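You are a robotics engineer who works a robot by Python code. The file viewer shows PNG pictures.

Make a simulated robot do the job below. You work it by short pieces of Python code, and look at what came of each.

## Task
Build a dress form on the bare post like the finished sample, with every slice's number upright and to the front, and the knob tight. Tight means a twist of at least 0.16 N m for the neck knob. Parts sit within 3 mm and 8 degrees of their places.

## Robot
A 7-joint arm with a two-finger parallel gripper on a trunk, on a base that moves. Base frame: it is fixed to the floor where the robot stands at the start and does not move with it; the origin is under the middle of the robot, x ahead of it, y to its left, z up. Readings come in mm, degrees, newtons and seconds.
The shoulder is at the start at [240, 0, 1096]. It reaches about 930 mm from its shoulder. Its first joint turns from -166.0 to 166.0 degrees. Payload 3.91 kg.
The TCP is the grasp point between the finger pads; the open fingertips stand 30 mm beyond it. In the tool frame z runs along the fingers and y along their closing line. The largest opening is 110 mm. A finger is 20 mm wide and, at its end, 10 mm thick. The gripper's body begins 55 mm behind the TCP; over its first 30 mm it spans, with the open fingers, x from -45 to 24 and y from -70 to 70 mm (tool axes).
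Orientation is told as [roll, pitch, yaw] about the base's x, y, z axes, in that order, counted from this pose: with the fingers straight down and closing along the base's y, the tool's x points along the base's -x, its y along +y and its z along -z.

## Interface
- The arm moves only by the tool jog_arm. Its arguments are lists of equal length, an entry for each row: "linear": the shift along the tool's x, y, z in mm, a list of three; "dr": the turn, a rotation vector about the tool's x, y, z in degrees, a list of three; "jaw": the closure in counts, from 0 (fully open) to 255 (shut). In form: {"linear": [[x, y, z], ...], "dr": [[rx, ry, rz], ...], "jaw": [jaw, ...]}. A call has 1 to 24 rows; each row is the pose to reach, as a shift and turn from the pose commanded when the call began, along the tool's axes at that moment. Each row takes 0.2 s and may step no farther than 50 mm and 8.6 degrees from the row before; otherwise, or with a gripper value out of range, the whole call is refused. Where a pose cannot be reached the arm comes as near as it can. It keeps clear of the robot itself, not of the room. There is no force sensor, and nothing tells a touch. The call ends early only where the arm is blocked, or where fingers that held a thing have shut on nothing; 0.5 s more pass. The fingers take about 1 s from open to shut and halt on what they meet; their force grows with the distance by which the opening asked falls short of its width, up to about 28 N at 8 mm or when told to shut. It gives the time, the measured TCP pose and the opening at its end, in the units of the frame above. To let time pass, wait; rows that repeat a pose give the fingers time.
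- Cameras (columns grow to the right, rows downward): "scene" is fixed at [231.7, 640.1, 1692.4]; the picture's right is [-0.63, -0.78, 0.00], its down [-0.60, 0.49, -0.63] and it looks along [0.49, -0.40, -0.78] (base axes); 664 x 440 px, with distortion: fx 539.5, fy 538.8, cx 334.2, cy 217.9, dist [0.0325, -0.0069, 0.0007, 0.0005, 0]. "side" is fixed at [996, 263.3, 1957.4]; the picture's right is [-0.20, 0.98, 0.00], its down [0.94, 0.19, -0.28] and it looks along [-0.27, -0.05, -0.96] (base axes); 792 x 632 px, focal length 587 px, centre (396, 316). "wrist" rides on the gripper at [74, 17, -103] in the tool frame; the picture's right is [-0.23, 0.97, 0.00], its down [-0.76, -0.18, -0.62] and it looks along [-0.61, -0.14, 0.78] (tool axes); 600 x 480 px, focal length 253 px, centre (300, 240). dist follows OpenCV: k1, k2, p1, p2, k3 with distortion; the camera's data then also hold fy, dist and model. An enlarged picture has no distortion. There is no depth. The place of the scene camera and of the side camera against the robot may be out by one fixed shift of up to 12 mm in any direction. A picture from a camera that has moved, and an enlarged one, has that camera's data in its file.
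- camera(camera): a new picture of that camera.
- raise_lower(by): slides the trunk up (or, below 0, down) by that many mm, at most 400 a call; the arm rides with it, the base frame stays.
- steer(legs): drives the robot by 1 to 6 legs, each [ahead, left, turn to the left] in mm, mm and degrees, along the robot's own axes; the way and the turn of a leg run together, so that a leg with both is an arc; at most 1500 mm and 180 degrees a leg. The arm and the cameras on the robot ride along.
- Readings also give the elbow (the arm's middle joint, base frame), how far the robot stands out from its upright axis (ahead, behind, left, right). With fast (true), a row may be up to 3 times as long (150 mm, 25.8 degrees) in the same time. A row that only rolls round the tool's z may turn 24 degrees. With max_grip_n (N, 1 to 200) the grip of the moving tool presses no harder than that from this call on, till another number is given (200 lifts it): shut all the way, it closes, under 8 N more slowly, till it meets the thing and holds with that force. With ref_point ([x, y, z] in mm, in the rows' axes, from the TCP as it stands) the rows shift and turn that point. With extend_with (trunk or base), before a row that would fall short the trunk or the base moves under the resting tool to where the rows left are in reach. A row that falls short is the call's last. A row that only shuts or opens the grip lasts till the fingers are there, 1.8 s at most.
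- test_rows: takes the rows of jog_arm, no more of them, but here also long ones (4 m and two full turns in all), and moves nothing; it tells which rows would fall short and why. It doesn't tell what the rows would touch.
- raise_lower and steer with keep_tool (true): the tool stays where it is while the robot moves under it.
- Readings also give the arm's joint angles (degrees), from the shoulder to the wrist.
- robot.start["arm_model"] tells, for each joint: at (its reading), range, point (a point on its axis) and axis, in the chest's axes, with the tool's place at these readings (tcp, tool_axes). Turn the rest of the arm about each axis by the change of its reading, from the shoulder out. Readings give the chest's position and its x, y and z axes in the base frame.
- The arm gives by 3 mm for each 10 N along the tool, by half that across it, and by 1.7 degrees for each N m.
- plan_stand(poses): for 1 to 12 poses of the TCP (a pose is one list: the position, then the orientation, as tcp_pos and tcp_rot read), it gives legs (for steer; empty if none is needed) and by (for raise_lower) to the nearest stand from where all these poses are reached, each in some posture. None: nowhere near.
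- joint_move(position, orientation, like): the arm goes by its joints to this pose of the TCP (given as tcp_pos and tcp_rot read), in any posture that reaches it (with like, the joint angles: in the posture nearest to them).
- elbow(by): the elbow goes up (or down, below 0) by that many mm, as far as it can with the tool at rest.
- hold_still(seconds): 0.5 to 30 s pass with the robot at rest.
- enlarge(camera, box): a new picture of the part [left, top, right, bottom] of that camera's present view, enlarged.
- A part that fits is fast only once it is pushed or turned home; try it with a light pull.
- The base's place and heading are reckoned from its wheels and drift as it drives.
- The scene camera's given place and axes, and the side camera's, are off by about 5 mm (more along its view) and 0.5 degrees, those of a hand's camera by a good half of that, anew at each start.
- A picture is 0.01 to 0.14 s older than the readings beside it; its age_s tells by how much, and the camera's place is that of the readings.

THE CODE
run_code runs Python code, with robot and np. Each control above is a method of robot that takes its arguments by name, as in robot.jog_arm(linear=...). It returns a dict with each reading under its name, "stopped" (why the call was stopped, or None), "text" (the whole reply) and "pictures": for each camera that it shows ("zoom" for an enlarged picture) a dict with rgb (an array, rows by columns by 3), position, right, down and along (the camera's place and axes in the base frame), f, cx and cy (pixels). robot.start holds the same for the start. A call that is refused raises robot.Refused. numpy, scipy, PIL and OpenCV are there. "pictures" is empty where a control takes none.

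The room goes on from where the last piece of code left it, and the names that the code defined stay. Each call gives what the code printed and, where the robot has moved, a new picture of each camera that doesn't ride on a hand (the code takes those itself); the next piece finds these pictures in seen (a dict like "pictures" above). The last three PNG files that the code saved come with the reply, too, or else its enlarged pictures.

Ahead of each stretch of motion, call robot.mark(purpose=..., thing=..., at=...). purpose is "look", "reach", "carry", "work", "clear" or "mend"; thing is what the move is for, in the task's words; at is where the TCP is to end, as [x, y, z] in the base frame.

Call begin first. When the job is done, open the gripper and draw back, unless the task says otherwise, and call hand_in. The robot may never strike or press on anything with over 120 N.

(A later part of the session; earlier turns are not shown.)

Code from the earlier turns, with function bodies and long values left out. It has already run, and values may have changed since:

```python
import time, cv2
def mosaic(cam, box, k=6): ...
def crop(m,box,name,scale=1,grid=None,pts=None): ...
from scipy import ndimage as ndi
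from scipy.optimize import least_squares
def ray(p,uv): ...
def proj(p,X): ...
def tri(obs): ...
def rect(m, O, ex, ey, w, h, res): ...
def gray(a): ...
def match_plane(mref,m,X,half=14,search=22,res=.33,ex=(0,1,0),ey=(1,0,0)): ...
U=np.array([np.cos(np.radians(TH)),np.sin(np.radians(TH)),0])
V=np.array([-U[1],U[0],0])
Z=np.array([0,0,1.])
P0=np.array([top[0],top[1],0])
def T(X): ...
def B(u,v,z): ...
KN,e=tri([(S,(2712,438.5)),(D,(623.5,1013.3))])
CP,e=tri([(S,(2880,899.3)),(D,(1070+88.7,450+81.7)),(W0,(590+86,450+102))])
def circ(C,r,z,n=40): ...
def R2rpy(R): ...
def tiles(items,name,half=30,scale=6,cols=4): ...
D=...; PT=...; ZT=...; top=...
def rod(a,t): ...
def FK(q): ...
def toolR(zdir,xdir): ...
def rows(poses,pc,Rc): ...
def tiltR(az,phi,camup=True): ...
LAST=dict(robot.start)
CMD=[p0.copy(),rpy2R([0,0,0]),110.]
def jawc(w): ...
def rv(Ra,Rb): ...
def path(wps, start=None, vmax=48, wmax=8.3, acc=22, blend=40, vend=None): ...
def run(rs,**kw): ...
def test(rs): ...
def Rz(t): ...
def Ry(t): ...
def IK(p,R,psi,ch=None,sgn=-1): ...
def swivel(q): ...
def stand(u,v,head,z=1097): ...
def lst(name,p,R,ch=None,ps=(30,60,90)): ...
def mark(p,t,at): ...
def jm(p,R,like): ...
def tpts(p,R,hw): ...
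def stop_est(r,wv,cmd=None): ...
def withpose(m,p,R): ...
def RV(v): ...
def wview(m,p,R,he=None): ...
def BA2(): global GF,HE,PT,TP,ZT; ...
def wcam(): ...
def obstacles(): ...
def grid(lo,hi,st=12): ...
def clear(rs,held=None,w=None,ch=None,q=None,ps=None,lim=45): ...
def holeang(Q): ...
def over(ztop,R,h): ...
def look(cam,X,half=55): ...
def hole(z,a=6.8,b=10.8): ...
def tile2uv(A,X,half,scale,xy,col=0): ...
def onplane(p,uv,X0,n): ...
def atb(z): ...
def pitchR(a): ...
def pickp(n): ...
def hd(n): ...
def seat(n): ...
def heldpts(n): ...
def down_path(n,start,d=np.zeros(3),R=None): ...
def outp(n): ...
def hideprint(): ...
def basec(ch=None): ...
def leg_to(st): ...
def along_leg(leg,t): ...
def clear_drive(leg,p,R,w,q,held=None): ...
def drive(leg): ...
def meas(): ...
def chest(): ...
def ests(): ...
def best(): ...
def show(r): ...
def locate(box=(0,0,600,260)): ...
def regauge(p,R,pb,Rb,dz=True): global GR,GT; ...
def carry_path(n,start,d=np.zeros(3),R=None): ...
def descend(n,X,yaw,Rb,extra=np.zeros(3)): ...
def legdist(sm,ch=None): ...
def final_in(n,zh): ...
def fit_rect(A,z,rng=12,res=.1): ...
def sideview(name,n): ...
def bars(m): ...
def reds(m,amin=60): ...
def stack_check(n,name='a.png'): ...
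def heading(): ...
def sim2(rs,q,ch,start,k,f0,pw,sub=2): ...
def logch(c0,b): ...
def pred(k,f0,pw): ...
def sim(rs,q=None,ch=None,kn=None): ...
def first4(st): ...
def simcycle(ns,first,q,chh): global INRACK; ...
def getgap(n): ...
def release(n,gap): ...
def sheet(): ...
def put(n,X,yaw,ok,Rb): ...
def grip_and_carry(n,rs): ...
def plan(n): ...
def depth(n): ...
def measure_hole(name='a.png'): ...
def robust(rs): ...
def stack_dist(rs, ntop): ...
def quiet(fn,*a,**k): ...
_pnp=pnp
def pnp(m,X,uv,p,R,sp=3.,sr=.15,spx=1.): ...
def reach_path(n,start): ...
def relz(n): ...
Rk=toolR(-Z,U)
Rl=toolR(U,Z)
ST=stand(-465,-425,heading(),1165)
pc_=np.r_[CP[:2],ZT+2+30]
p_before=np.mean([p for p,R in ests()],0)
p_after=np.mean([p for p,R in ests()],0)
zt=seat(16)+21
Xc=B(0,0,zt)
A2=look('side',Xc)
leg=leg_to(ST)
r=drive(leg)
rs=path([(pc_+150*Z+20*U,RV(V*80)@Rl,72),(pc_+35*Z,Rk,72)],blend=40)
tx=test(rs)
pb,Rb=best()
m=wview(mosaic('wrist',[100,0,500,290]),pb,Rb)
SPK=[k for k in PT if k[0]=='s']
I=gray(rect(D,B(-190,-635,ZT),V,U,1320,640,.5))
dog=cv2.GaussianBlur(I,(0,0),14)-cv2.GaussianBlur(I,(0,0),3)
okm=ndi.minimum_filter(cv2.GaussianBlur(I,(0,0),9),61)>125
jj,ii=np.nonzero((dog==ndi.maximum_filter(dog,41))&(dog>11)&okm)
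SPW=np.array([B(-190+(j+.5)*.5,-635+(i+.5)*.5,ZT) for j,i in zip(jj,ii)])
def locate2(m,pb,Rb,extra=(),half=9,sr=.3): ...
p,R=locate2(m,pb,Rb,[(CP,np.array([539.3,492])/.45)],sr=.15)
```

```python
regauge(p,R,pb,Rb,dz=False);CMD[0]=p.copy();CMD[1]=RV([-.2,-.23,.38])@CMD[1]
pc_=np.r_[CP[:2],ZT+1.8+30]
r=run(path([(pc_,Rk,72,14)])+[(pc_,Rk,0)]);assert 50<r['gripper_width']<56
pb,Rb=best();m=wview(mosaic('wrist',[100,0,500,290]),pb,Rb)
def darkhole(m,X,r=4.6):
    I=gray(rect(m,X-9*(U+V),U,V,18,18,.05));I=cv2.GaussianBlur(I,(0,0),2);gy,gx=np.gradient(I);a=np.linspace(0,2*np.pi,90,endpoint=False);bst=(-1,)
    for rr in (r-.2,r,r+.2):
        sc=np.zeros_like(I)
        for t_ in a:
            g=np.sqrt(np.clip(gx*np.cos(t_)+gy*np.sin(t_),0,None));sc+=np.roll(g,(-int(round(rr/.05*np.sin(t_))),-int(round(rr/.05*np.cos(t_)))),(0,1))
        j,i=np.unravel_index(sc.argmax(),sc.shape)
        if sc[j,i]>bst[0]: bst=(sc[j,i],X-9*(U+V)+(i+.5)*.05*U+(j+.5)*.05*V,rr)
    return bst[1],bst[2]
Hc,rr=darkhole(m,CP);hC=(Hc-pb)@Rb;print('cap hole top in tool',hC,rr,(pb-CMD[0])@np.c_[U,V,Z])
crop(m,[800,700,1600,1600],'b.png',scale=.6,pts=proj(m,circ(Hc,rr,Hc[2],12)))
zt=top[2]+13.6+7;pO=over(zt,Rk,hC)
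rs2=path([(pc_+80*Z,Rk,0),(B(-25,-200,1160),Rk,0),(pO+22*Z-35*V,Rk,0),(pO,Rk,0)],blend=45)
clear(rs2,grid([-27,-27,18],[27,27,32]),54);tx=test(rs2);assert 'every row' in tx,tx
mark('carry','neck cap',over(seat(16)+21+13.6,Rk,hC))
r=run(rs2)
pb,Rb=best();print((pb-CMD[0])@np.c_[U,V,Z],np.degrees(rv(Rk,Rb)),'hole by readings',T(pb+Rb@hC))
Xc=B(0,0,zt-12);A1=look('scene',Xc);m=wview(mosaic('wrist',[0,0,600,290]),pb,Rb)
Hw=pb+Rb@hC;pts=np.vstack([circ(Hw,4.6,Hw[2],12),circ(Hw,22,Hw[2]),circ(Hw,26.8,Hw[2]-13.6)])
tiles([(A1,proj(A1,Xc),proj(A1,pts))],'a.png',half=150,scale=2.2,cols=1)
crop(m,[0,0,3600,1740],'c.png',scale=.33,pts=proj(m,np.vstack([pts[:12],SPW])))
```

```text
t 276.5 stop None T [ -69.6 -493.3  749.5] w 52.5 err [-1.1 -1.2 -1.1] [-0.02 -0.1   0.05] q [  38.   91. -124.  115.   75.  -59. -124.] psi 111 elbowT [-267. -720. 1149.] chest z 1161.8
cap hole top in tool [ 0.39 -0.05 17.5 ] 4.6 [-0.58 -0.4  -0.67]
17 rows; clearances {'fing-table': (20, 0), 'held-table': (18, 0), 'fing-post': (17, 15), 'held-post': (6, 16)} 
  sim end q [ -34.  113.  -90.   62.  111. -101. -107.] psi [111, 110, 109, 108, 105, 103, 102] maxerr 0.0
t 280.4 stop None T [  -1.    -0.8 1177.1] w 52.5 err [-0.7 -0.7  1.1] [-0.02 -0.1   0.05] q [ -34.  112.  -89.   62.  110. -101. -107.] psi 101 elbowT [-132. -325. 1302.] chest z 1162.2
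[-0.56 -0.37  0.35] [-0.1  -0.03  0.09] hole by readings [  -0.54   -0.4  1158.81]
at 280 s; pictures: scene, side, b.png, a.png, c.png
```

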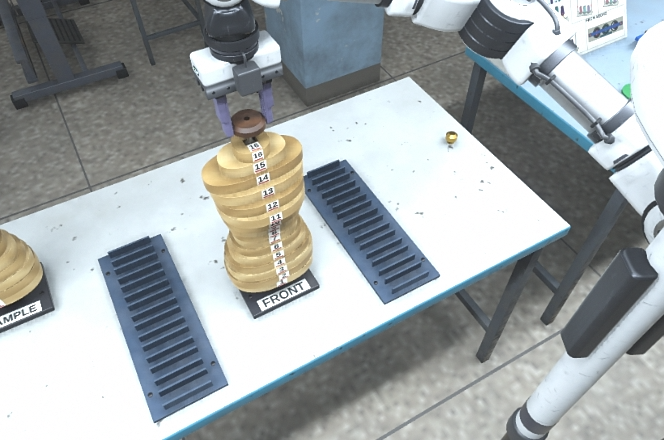

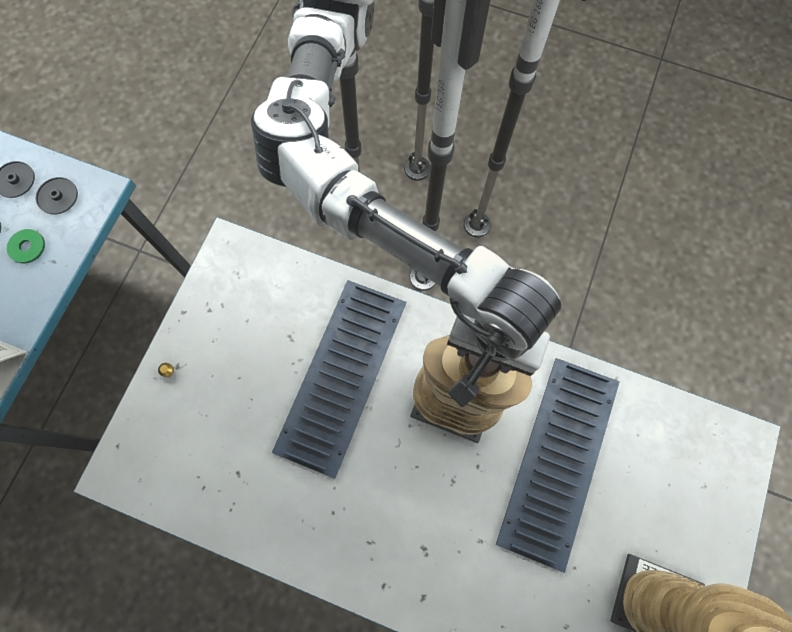

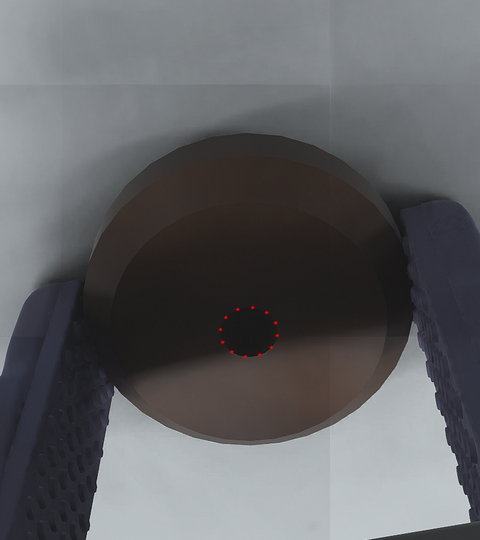

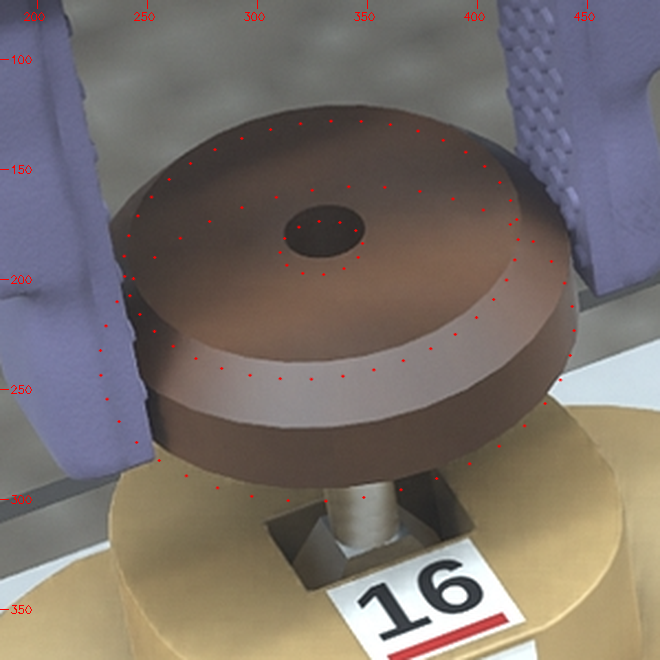

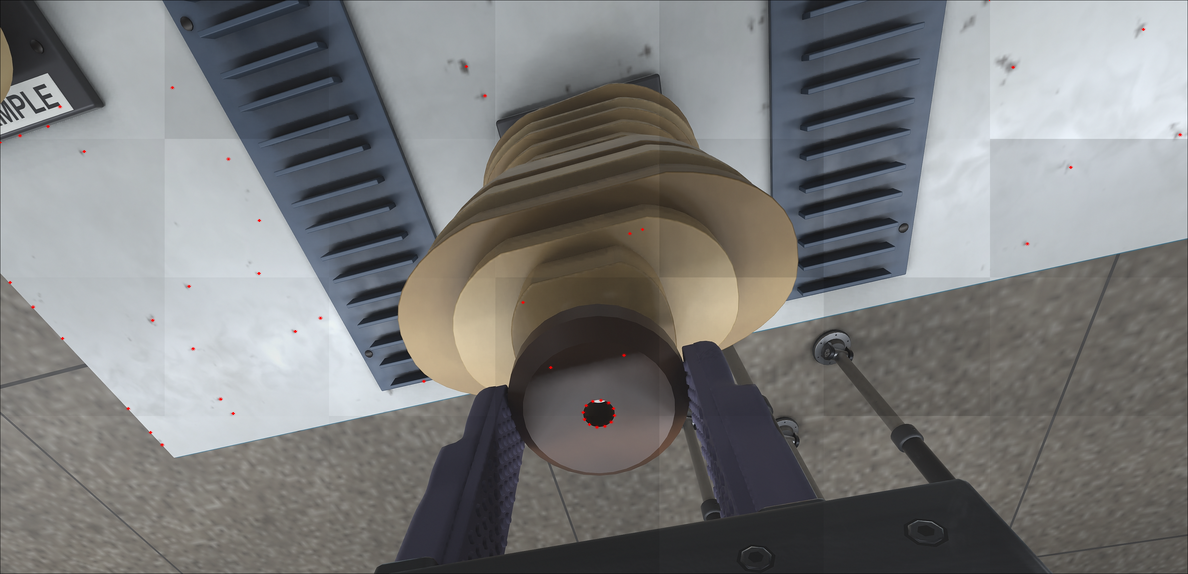

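```python
tt=T(SPW);SPW=SPW[(tt[:,1]<615)&~((tt[:,0]>130)&(tt[:,1]>400))&~((np.abs(tt[:,0])<80)&(np.abs(tt[:,1])<90))&~((np.abs(np.abs(tt[:,1])-240)<95)&(tt[:,0]<260))];print(len(SPW))
p,R=locate2(m,pb,Rb,half=11)
Hp=p+R@hC;print('hole by PnP',T(Hp))
Hs,rr=darkhole(A1,Hp);print('scene at that z',T(Hs),rr)
Hm,rr=darkhole(wview(m,p,R),Hp);print('wrist at that z',T(Hm),rr)
X,e=tri([(A1,proj(A1,Hs)),(wview(m,p,R),proj(wview(m,p,R),Hm))]);print(T(X),e)
A2=look('side',X);tiles([(A2,proj(A2,X),proj(A2,np.vstack([circ(X,4.6,X[2],12),circ(X,22,X[2]),circ(X,26.8,X[2]-13.6)])))],'a.png',half=170,scale=2,cols=1)
```

```text
86
12 points rms 0.1 true-reading [ 0.7  -0.89 -0.04] [-0.11  0.15 -0.02] true-cmd [ 0.15 -1.25  0.31] [-0.21  0.12  0.07]
hole by PnP [   0.12   -1.32 1158.78]
scene at that z [   1.95   -1.85 1158.78] 4.6
wrist at that z [   0.15   -1.35 1158.78] 4.6
[   0.76   -1.48 1159.8 ] [0. 0.]
at 280 s; pictures: a.png
```

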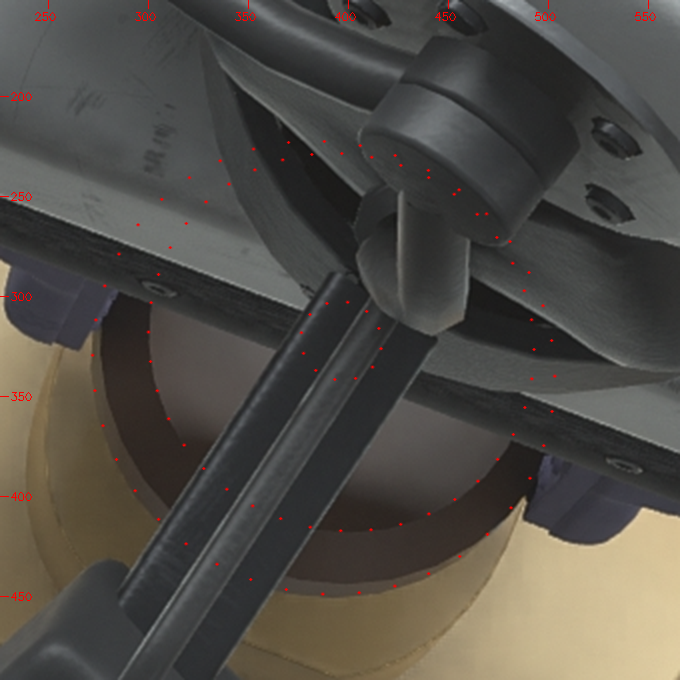

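```python
ptrue,Rtrue=p,R;hC=(X-p)@R;print(hC)
OFFPOST=ptrue-pb
t=T(X);pa=CMD[0]-t[0]*U-t[1]*V;Ra=CMD[1].copy();zb=t[2]-13.8
rs=path([(atb(top[2]+2.5),Ra,0,4),(atb(top[2]-5),Ra,0,4),(atb(seat(16)+21+.8),Ra,0,6)],blend=2,acc=6)
run(rs)
pb,Rb=best();print((pb-CMD[0])@np.c_[U,V,Z],np.degrees(rv(Rk,Rb)))
zt=seat(16)+21+13.8;Xc=B(0,0,zt);A1=look('scene',Xc);m=wview(mosaic('wrist',[200,120,400,290]),pb+OFFPOST,Rb)
pts=np.vstack([circ(P0,4.6,zt,12),circ(P0,22,zt)])
tiles([(A1,proj(A1,Xc),proj(A1,pts))],'a.png',half=150,scale=1.8,cols=1);crop(m,[0,0,1200,1020],'b.png',scale=.5)
```

```text
[ 1.02  0.11 16.48]
t 282.8 stop None T [  -2.4    1.8 1148.8] w 52.5 err [-1.2  0.5  1. ] [ 0.06 -0.21  0.05] q [ -33.  110.  -89.   65.  108.  -99. -105.] psi 100 elbowT [-129. -331. 1288.] chest z 1162.3
[-0.16 -0.17 -0.23] [-0.04 -0.12  0.11]
at 283 s; pictures: scene, side, a.png, b.png
```

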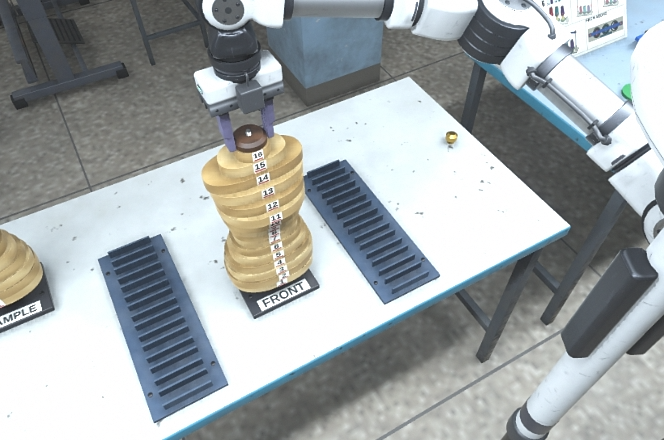

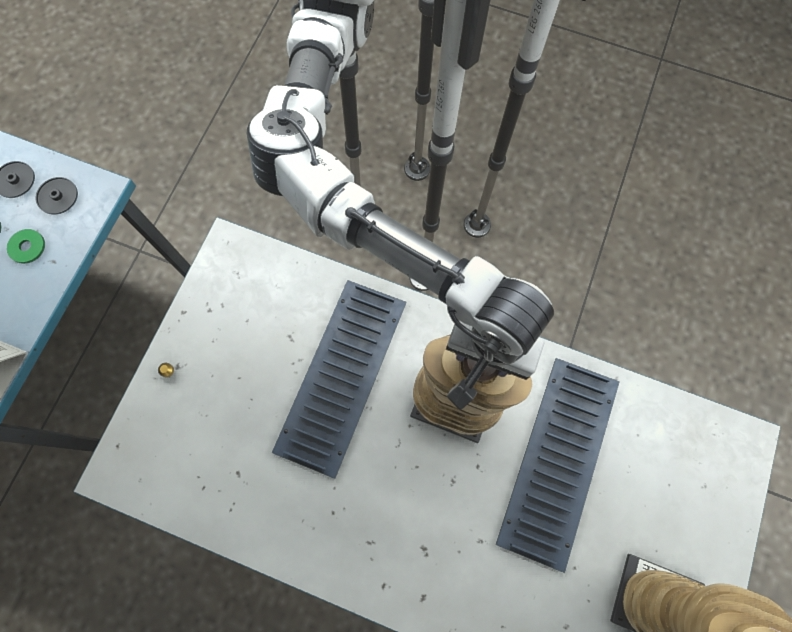

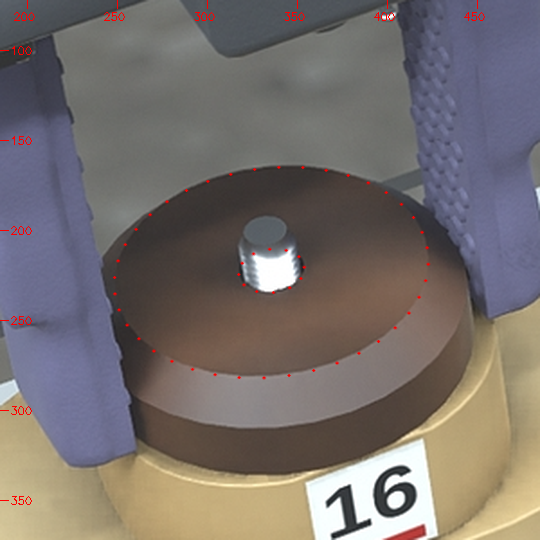

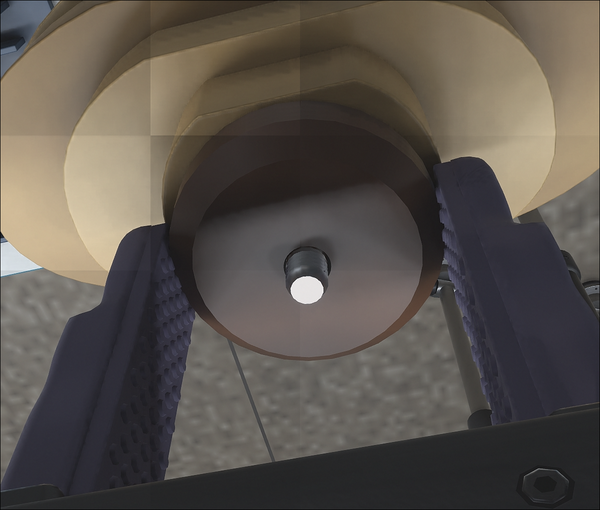

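```python
pa,Ra=CMD[0].copy(),CMD[1].copy();CAPCMD=pa.copy()
mark('clear','neck cap',pa+50*Z)
run([(pa,Ra,66)]+path([(pa+42*Z,Ra,66),(pa+50*Z-25*V,Ra,62)],start=[pa,Ra,66],blend=10))
Rn=RV([0,0,-25])@Rk;pk_=np.r_[KN[:2],ZT+7.5+30]
rs=path([(B(35,-190,1160),RV([0,0,-8])@Rk,50),(pk_+110*Z,Rn,48),(pk_+40*Z,Rn,48)],blend=50)
clear(rs);tx=test(rs);assert 'every row' in tx,tx
mark('reach','neck knob',pk_);run(rs)
pb,Rb=best();m=wview(mosaic('wrist',[0,0,600,290]),pb,Rb)
p,R=locate2(m,pb,Rb,sr=.15);m=wview(m,p,R)
kp=lambda C,zt:np.vstack([circ(C,7.9,zt,16),circ(C,14.9,zt-7,24),circ(C,14.9,zt-18.9,24)])
crop(m,[1400,750,2200,1450],'a.png',pts=proj(m,kp(KN,KN[2])))
A1=look('scene',KN);tiles([(A1,proj(A1,KN),proj(A1,np.vstack([tpts(p,R,LAST['gripper_width']/2+.7),KN])))],'b.png',half=110,scale=2.5,cols=1)
```

```text
t 284.7 stop None T [  -1.9  -23.6 1198.5] w 62.5 err [-0.7  0.1  0.7] [0.21 0.06 0.15] q [ -30.  114.  -86.   65.  111. -103. -107.] psi 101 elbowT [-135. -348. 1312.] chest z 1164.3
18 rows; clearances {'fing-post': (26, 0)} 
  sim end q [  20.   81. -103.   59.   89.  -74. -140.] psi [101, 100, 98, 98, 97, 97, 97] maxerr 0.0
t 288.8 stop None T [ 161.  -583.4  796.2] w 48.3 err [-0.3 -0.8 -0.1] [ 0.13 -0.34  0.05] q [  20.   81. -104.   59.   90.  -74. -140.] psi 98 elbowT [-182. -641. 1100.] chest z 1164.3
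2 points rms 0.45 true-reading [-0.5  -1.89 -1.67] [-0.01  0.02 -0.01] true-cmd [-0.75 -2.36 -2.08] [ 0.07 -0.3   0.04]
at 289 s; pictures: scene, side, a.png, b.png
```

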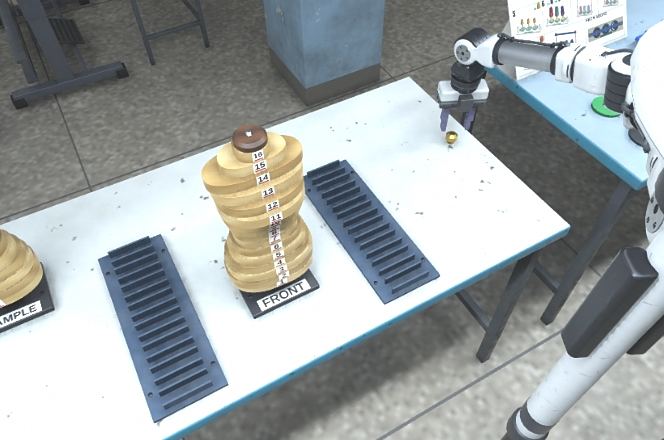

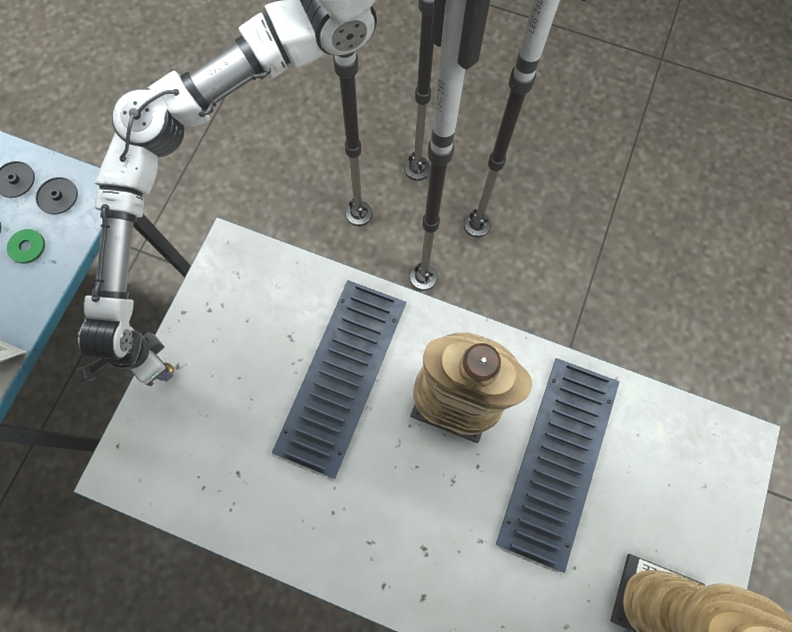

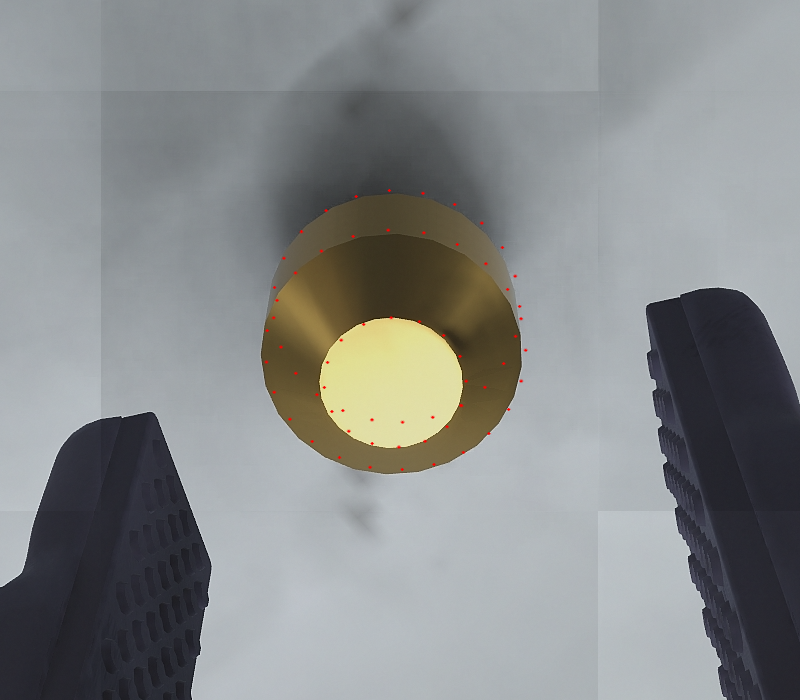

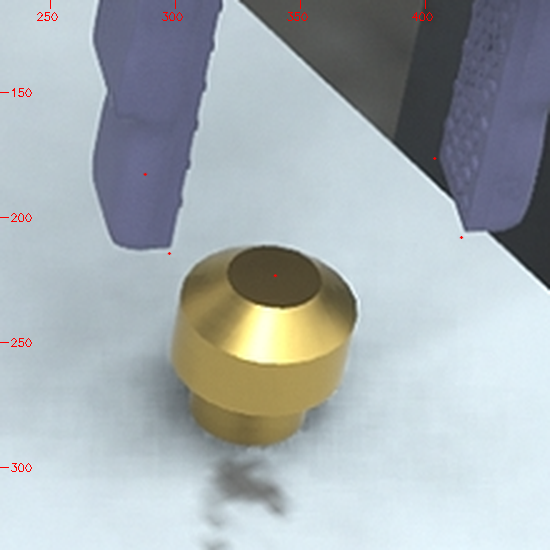

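```python
hw=LAST['gripper_width']/2+.7;uvs=[tile2uv(A1,KN,110,2.5,xy) for xy in((172.5,248),(465,232))]
def fr(x):
    pp=p+x;tp=np.array([pp+R@[-9.75,b*hw,30] for b in(-1,1)])
    return np.r_[proj(wview(m,pp,R),KN)-[1791.3,1131.5],(proj(A1,tp)-uvs).ravel()]
s_=least_squares(fr,np.zeros(3));p2=p+s_.x;print(s_.fun,(p2-CMD[0])@np.c_[U,V,Z])
d=p2-CMD[0];assert np.linalg.norm(d)<4
pg=pk_-d;Rg=RV([0,.2,0])@Rn
r=run(path([(pg,Rg,48,14)])+[(pg,Rg,0)]);assert 27<r['gripper_width']<31
def knobtop(m,X):
    # centre of the knob's flat top (r=8) by its edge, on the level plane through X
    I=cv2.GaussianBlur(rect(m,X-13*(U+V),U,V,26,26,.05).astype(np.float32),(0,0),2);gy,gx=np.gradient(I,axis=(0,1));bst=(-1,)
    G=[(t_,np.sqrt(np.abs(gx*np.cos(t_)+gy*np.sin(t_)).sum(2))) for t_ in np.linspace(0,2*np.pi,72,endpoint=False)]
    for rr in (7.7,7.85,8.0,8.15):
        sc=sum(np.roll(g,(-int(round(rr/.05*np.sin(t_))),-int(round(rr/.05*np.cos(t_)))),(0,1)) for t_,g in G)
        j,i=np.unravel_index(sc.argmax(),sc.shape)
        if sc[j,i]>bst[0]: bst=(sc[j,i],X-13*(U+V)+(i+.5)*.05*U+(j+.5)*.05*V,rr)
    return bst[1],bst[2]
pb,Rb=best();m=wview(mosaic('wrist',[230,150,370,270]),pk_,Rb);Kc,rr=knobtop(m,KN);hK=(Kc-pk_)@Rb;print('knob top in tool',hK,rr)
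KREF=m;crop(m,[0,0,840,720],'a.png',pts=proj(m,kp(Kc,Kc[2])))
```

```text
[ 0.   -0.    0.06  0.01 -0.06 -0.01] [-0.92 -2.8  -1.13]
t 291.4 stop None T [ 161.1 -580.   756.6] w 29.2 err [-1.  -0.1 -0.8] [-0.2  -0.31  0.15] q [  18.   78. -104.   55.   87.  -71. -141.] psi 97 elbowT [-179. -628. 1078.] chest z 1164.3
knob top in tool [0.64 0.04 7.16] 8.0
at 291 s; pictures: scene, side, a.png
```

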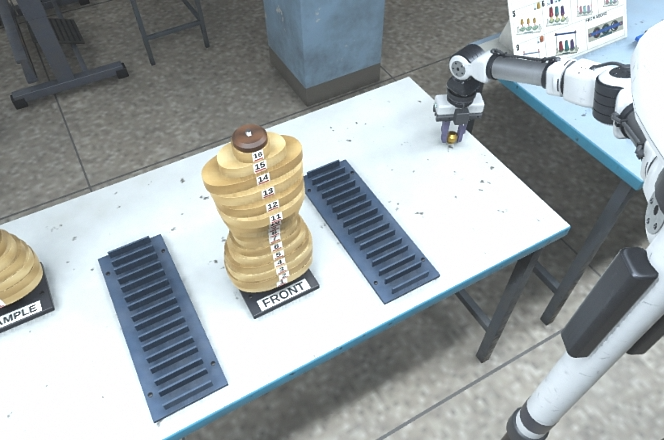

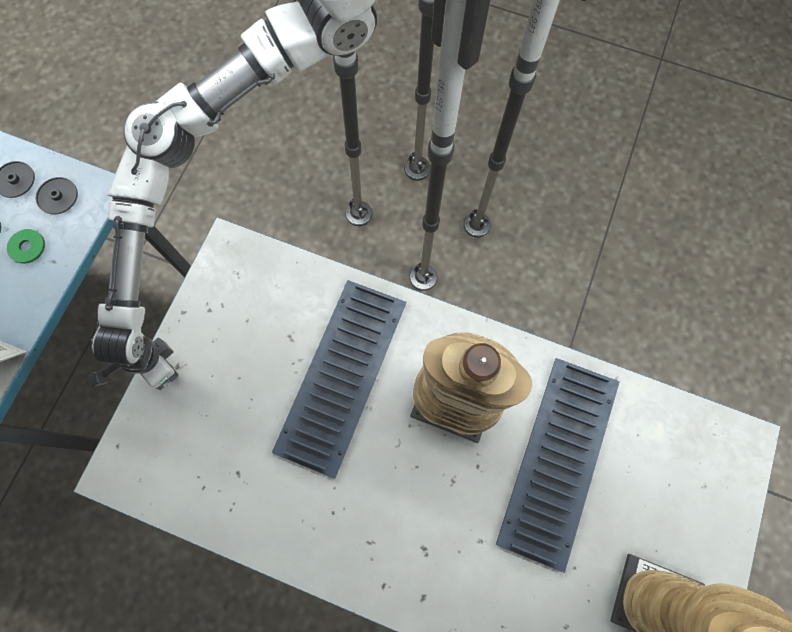

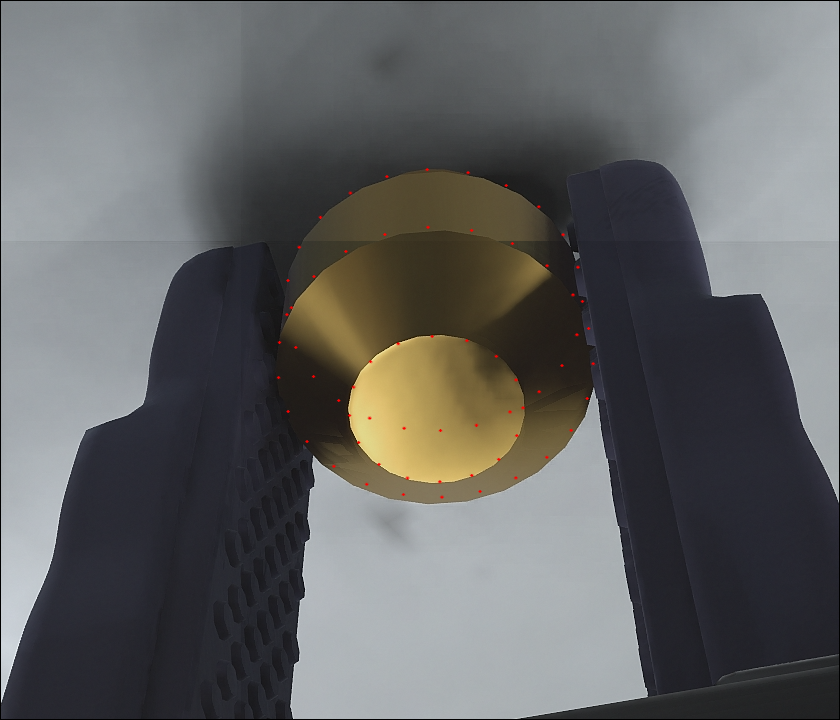

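```python
KH=KN[2]-ZT;zt=top[2]+KH+6
pO=CAPCMD+Rk@(hC-hK);pO[2]=zt+hK[2]
rs2=path([(CMD[0]+90*Z,CMD[1],0),(B(40,-200,1170),RV([0,0,-8])@Rk,0),(pO+20*Z-35*V+5*U,Rk,0),(pO,Rk,0)],blend=45)
clear(rs2,grid([-15,-15,7],[15,15,37.5]),30);tx=test(rs2);assert 'every row' in tx,tx
mark('carry','neck knob',B(0,0,seat(16)+35+KH+hK[2]))
r=run(rs2)
def knobpose(name='a.png',hk=None):
    pb,Rb=best();m=wview(mosaic('wrist',[0,0,600,290]),pb,Rb);p,R=locate2(m,pb,Rb,half=11);m=wview(m,p,R)
    Hp=p+R@(hK if hk is None else hk);A1=look('scene',Hp-15*Z);Hs,r1=knobtop(A1,Hp);Hm,r2=knobtop(m,Hp)
    X,e=tri([(A1,proj(A1,Hs)),(m,proj(m,Hm))]);print('knob top',T(X),e,'by PnP',T(Hp),'in tool',(X-p)@R,r1,r2)
    tiles([(A1,proj(A1,X-18*Z),proj(A1,circ(X,8,X[2],12))),(m,proj(m,X-9*Z),proj(m,circ(X,8,X[2],12)))],name,half=200,scale=1.4,cols=2)
    return X,p,R,m,A1
X,p,R,m,A1=knobpose()
```

```text
19 rows; clearances {'fing-table': (26, 0), 'held-table': (19, 0), 'fing-post': (14, 18), 'held-post': (6, 18)} 
  sim end q [ -35.  112.  -88.   61.  109. -102. -107.] psi [97, 97, 97, 97, 99, 100, 100, 100] maxerr 0.0
t 295.6 stop None T [  -1.7   -1.6 1180.4] w 29.2 err [-1.4 -2.7 -1. ] [ 0.3  -0.05  0.05] q [ -34.  113.  -89.   62.  110. -101. -107.] psi 101 elbowT [-134. -329. 1300.] chest z 1161.9
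10 points rms 0.2 true-reading [ 0.4  -2.55 -0.02] [-0.08  0.1  -0.09] true-cmd [-0.16 -4.74 -1.13] [ 0.1   0.04 -0.08]
knob top [  -0.06   -3.4  1173.43] [0.09 0.09] by PnP [  -0.29   -3.41 1173.08] in tool [0.87 0.02 6.81] 7.85 8.0
at 296 s; pictures: scene, side, a.png
```

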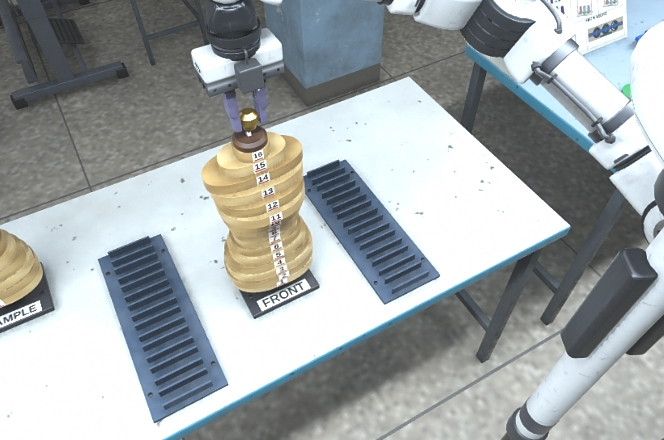

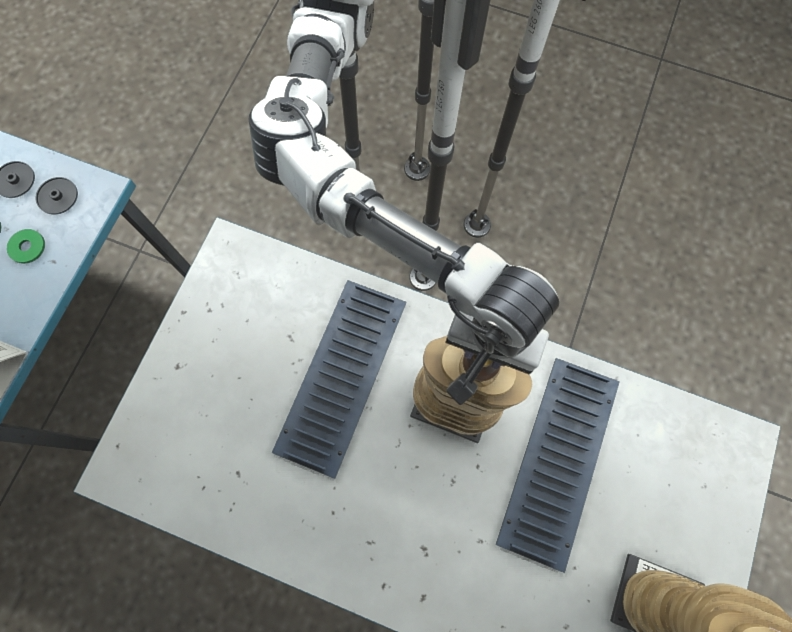

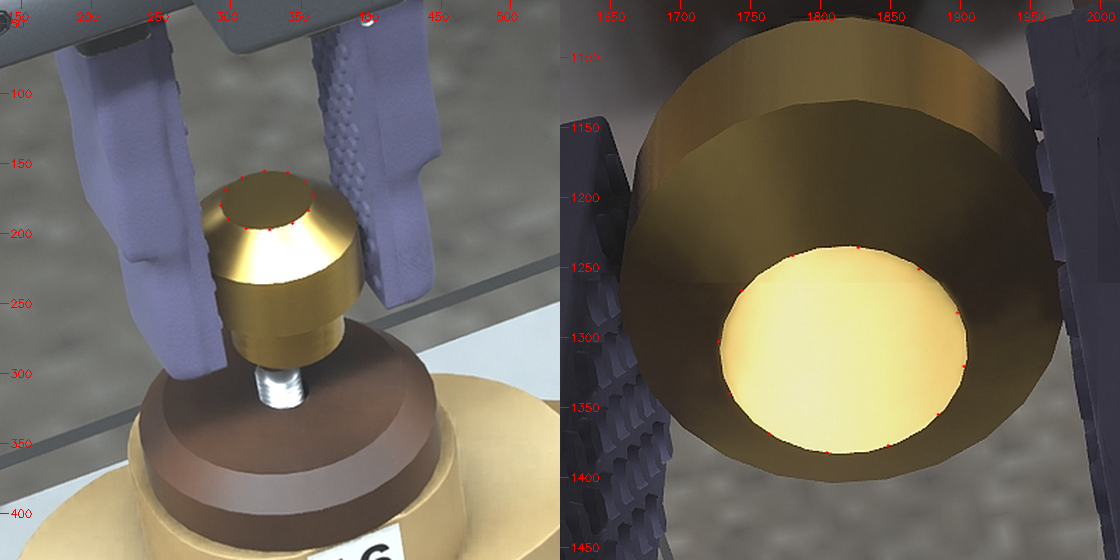

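```python
hK=(X-p)@R;t=T(X);pa=CMD[0]-t[0]*U-t[1]*V;Ra=CMD[1].copy();zb=t[2]-KH
rs=path([(atb(top[2]+2.5),Ra,0,3),(atb(top[2]-2.6),Ra,0,2.2)],blend=1,acc=4)
run(rs)
X,p,R,m,A1=knobpose();print('bottom below stud top',top[2]-(X[2]-KH))
```

```text
t 296.8 stop None T [  -1.7    4.2 1176.4] w 29.2 err [-1.1 -0.3  2.9] [ 0.38 -0.17 -0.05] q [ -35.  112.  -89.   62.  109. -101. -106.] psi 101 elbowT [-134. -325. 1299.] chest z 1162.1
11 points rms 0.11 true-reading [ 0.21 -1.84  0.05] [-0.07  0.1  -0.05] true-cmd [-0.75 -2.44  1.56] [ 0.22 -0.1  -0.1 ]
knob top [  -0.59    2.2  1168.33] [0.04 0.04] by PnP [  -0.57    2.32 1168.29] in tool [0.86 0.14 6.77] 7.85 8.0
bottom below stud top -0.12798704390638704
at 297 s; pictures: scene, side, a.png
```

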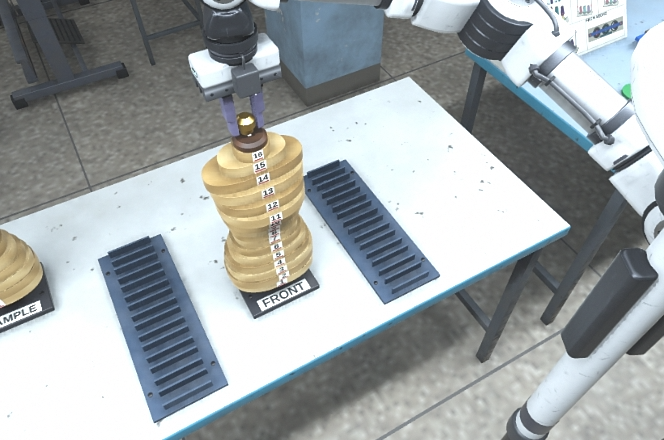

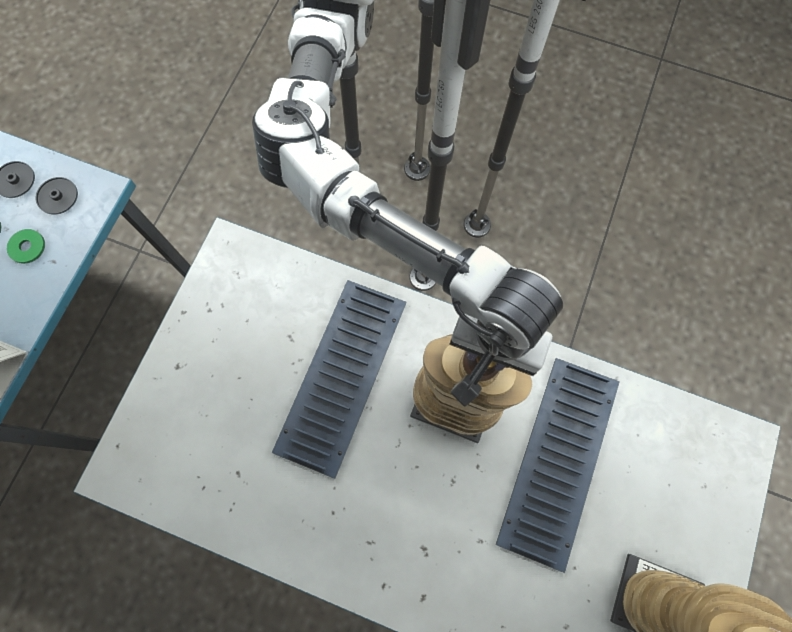

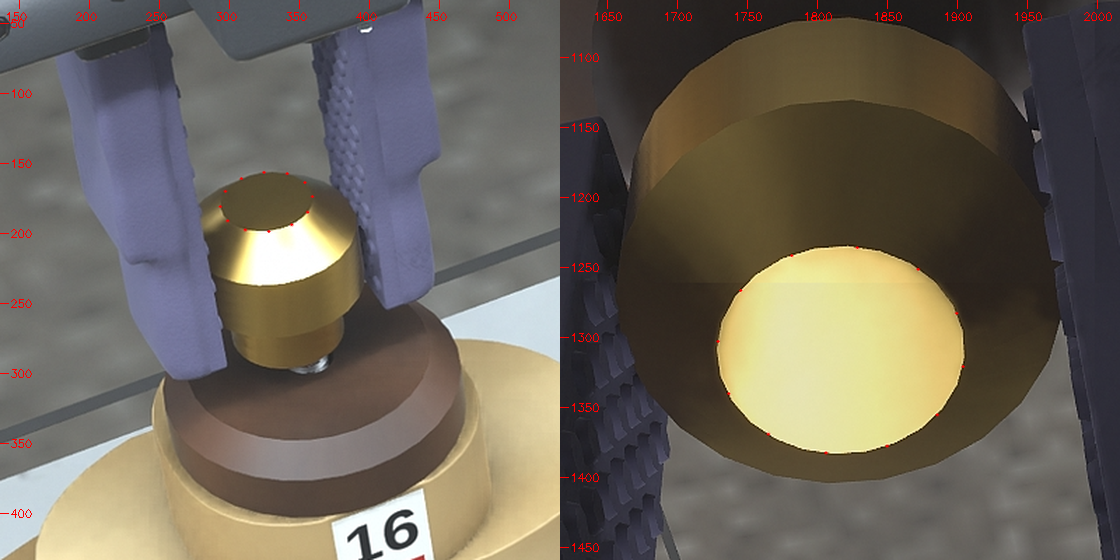

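```python
t=T(X);pa=CMD[0]-t[0]*U-t[1]*V;Ra=CMD[1].copy()
mark('mend','neck knob',pa)
run([(CMD[0]+1.9*Z,Ra,0),(pa+1.9*Z,Ra,0),(pa+1.2*Z,Ra,0),(pa,Ra,0)])
X,p,R,m,A1=knobpose();print('bottom below stud top',top[2]-(X[2]-KH))
```

```text
t 297.7 stop None T [  -1.6    1.7 1175.1] w 29.2 err [-1.6 -0.6  1.6] [ 0.41  0.03 -0.05] q [ -34.  112.  -89.   62.  109. -101. -107.] psi 101 elbowT [-131. -322. 1296.] chest z 1162.0
12 points rms 0.08 true-reading [ 0.2  -1.46  0.08] [ 0.    0.07 -0.04] true-cmd [-0.85 -2.5   1.11] [ 0.24  0.1  -0.08]
knob top [  -0.     -0.01 1167.  ] [0.06 0.06] by PnP [  -0.12    0.05 1167.84] in tool [0.99 0.09 7.64] 8.0 7.85
bottom below stud top 1.1993117565943976
at 298 s; pictures: scene, side, a.png
```

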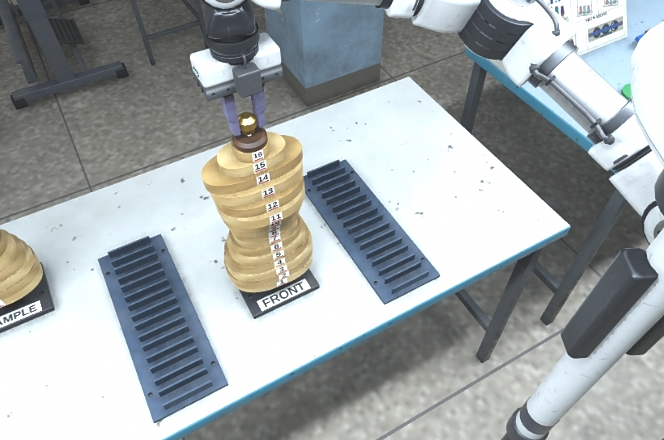

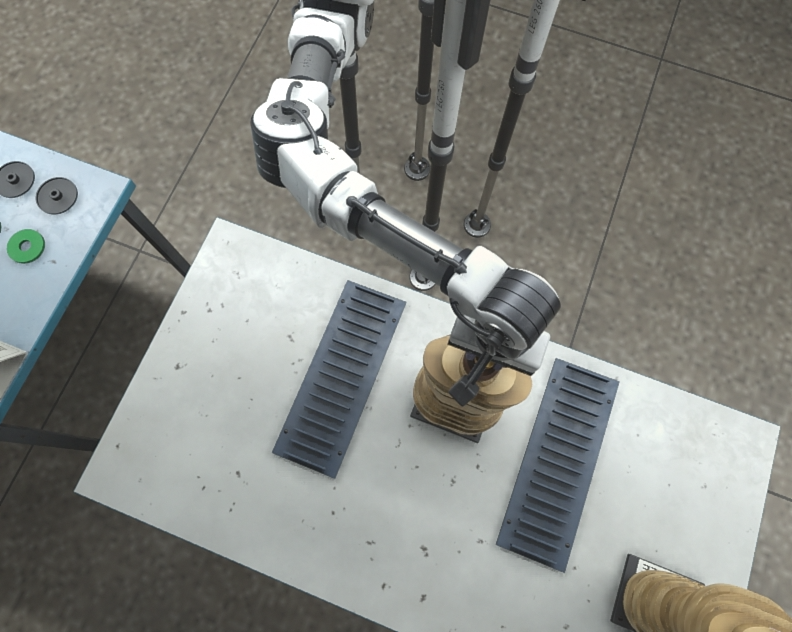

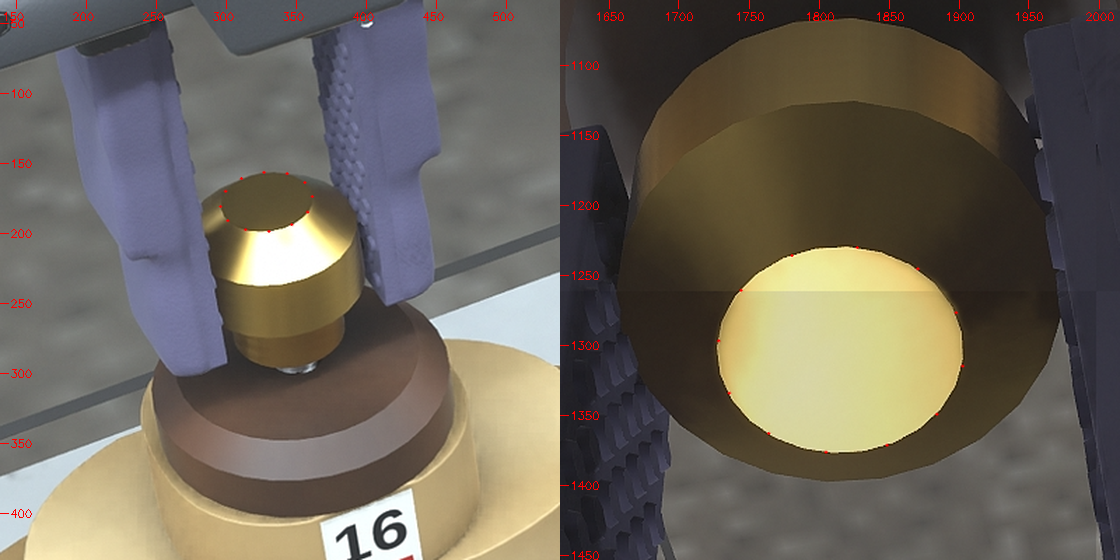

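```python
def turn(deg,dz=0.,w=0,ref=(0,0),shift=np.zeros(3),pre=None,post=None,step=23,dry=False,**kw):
    # deg>0: clockwise seen from above; dz: sink in mm
    n=int(np.ceil(abs(deg)/step))+1;wt=np.ones(n);wt[0]=wt[-1]=.5;s=np.cumsum(wt)/wt.sum()
    p0_,R0_=CMD[0].copy(),CMD[1].copy();rf=np.r_[ref,0.]
    L=[];Dr=[];J=[]
    if pre is not None: L.append([0.,0.,0.]);Dr.append([0.,0.,0.]);J.append(jawc(pre))
    for x in s: L.append([float(v) for v in rf-RV([0,0,deg*x])@rf+[0,0,dz*x]+x*(shift@R0_)]);Dr.append([0.,0.,float(deg*x)]);J.append(jawc(w))
    if post is not None: L.append(L[-1]);Dr.append(Dr[-1]);J.append(jawc(post))
    tx=robot.test_rows(linear=L,dr=Dr,jaw=J)['text']
    if dry: return tx
    assert 'every row' in tx,tx
    r=robot.jog_arm(linear=L,dr=Dr,jaw=J,**kw);LAST.update(r);CMD[:]=[p0_+R0_@L[-1],R0_@RV(Dr[-1]),w if post is None else post];show(r)
    if r['stopped']: print(r['text']);raise RuntimeError('stopped')
mark('work','neck knob',B(0,0,seat(16)+35+KH+hK[2]))
hK=(X-p)@R
turn(262,dz=.2,ref=hK[:2],max_grip_n=18)
X,p,R,m,A1=knobpose();print('bottom below stud top',top[2]-(X[2]-KH))
```

```text
t 300.8 stop None T [  -0.     1.7 1175.2] w 29.3 err [-0.9  0.4  1.9] [ 0.09 -0.3  -0.05] q [-34. 115. -94.  62. 114. -98. 154.] psi 107 elbowT [-140. -330. 1313.] chest z 1162.7
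36 points rms 2.22 true-reading [ 0.17 -2.49 -0.56] [-0.08 -0.03  0.09] true-cmd [-1.   -2.47  0.16] [ 0.01 -0.35 -0.06]
knob top [  -0.07    0.2  1166.12] [0.12 0.12] by PnP [  -0.09   -0.   1165.85] in tool [1.18 0.13 7.38] 7.7 8.0
bottom below stud top 2.0808729653936098
at 301 s; pictures: scene, side, a.png
```

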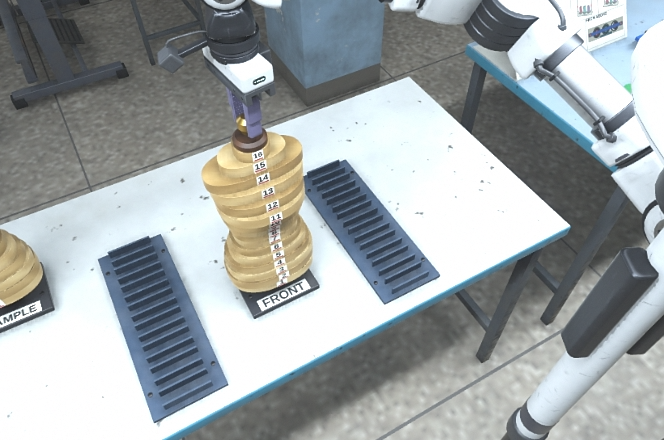

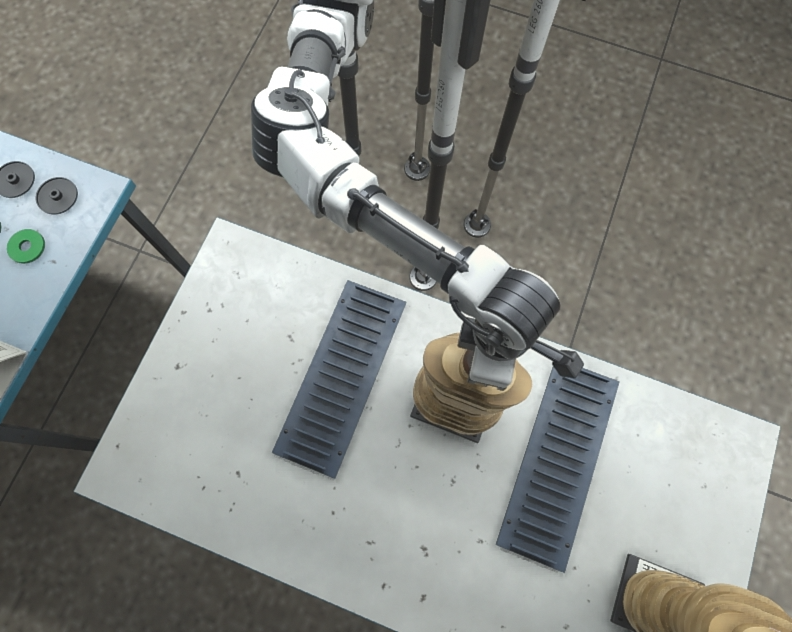

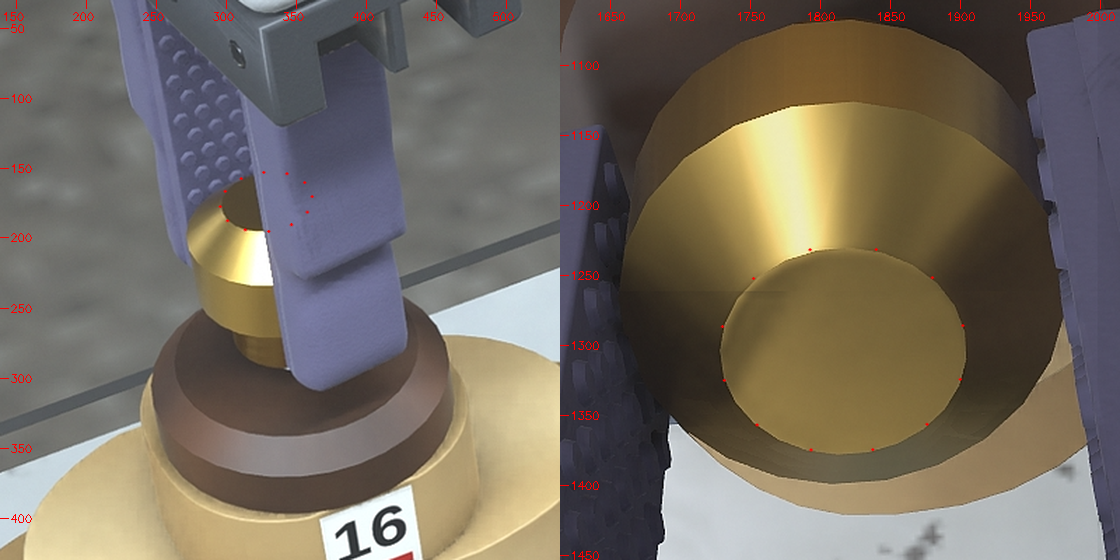

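```python
def knobz():
    A1=look('scene',B(0,0,1150));Hs,rr=knobtop(A1,B(0,0,1163));o,d=ray(A1,proj(A1,Hs));s=((P0-o)[:2]@d[:2])/(d[:2]@d[:2]);Xk=o+s*d;print('knob top',T(Xk),rr);return Xk[2]
turn(-314,dz=-.3,w=41,pre=41,post=0,shift=CMD[1]@[1.0,.1,0]);knobz()
turn(316,dz=1.1)
X,p,R,m,A1=knobpose();knobz()
```

```text
t 305.9 stop None T [   0.4    2.1 1173.3] w 29.2 err [-0.5 -0.3 -0.3] [-0.14  0.01  0.15] q [ -36.  104.  -76.   62.   97. -108. -157.] psi 86 elbowT [-122. -319. 1260.] chest z 1163.3
knob top [  -3.23   -9.99 1156.63] 7.7
t 309.3 stop None T [  -1.     2.  1173.6] w 29.0 err [-1.9 -0.1  1.1] [ 0.1  -0.01  0.05] q [-34. 115. -95.  62. 115. -98. 156.] psi 107 elbowT [-140. -325. 1312.] chest z 1163.4
38 points rms 1.87 true-reading [-0.29 -2.11 -0.98] [-0.15 -0.06  1.16] true-cmd [-1.15 -1.86 -1.13] [-0.   -0.14  1.14]
knob top [  -1.41    7.43 1164.71] [6.6 6.6] by PnP [  -0.28    1.61 1163.77] in tool [ 6.9 -0.3  6.7] 8.0 8.0
knob top [  -4.29  -13.03 1162.32] 7.85
at 309 s; pictures: scene, side, a.png
```

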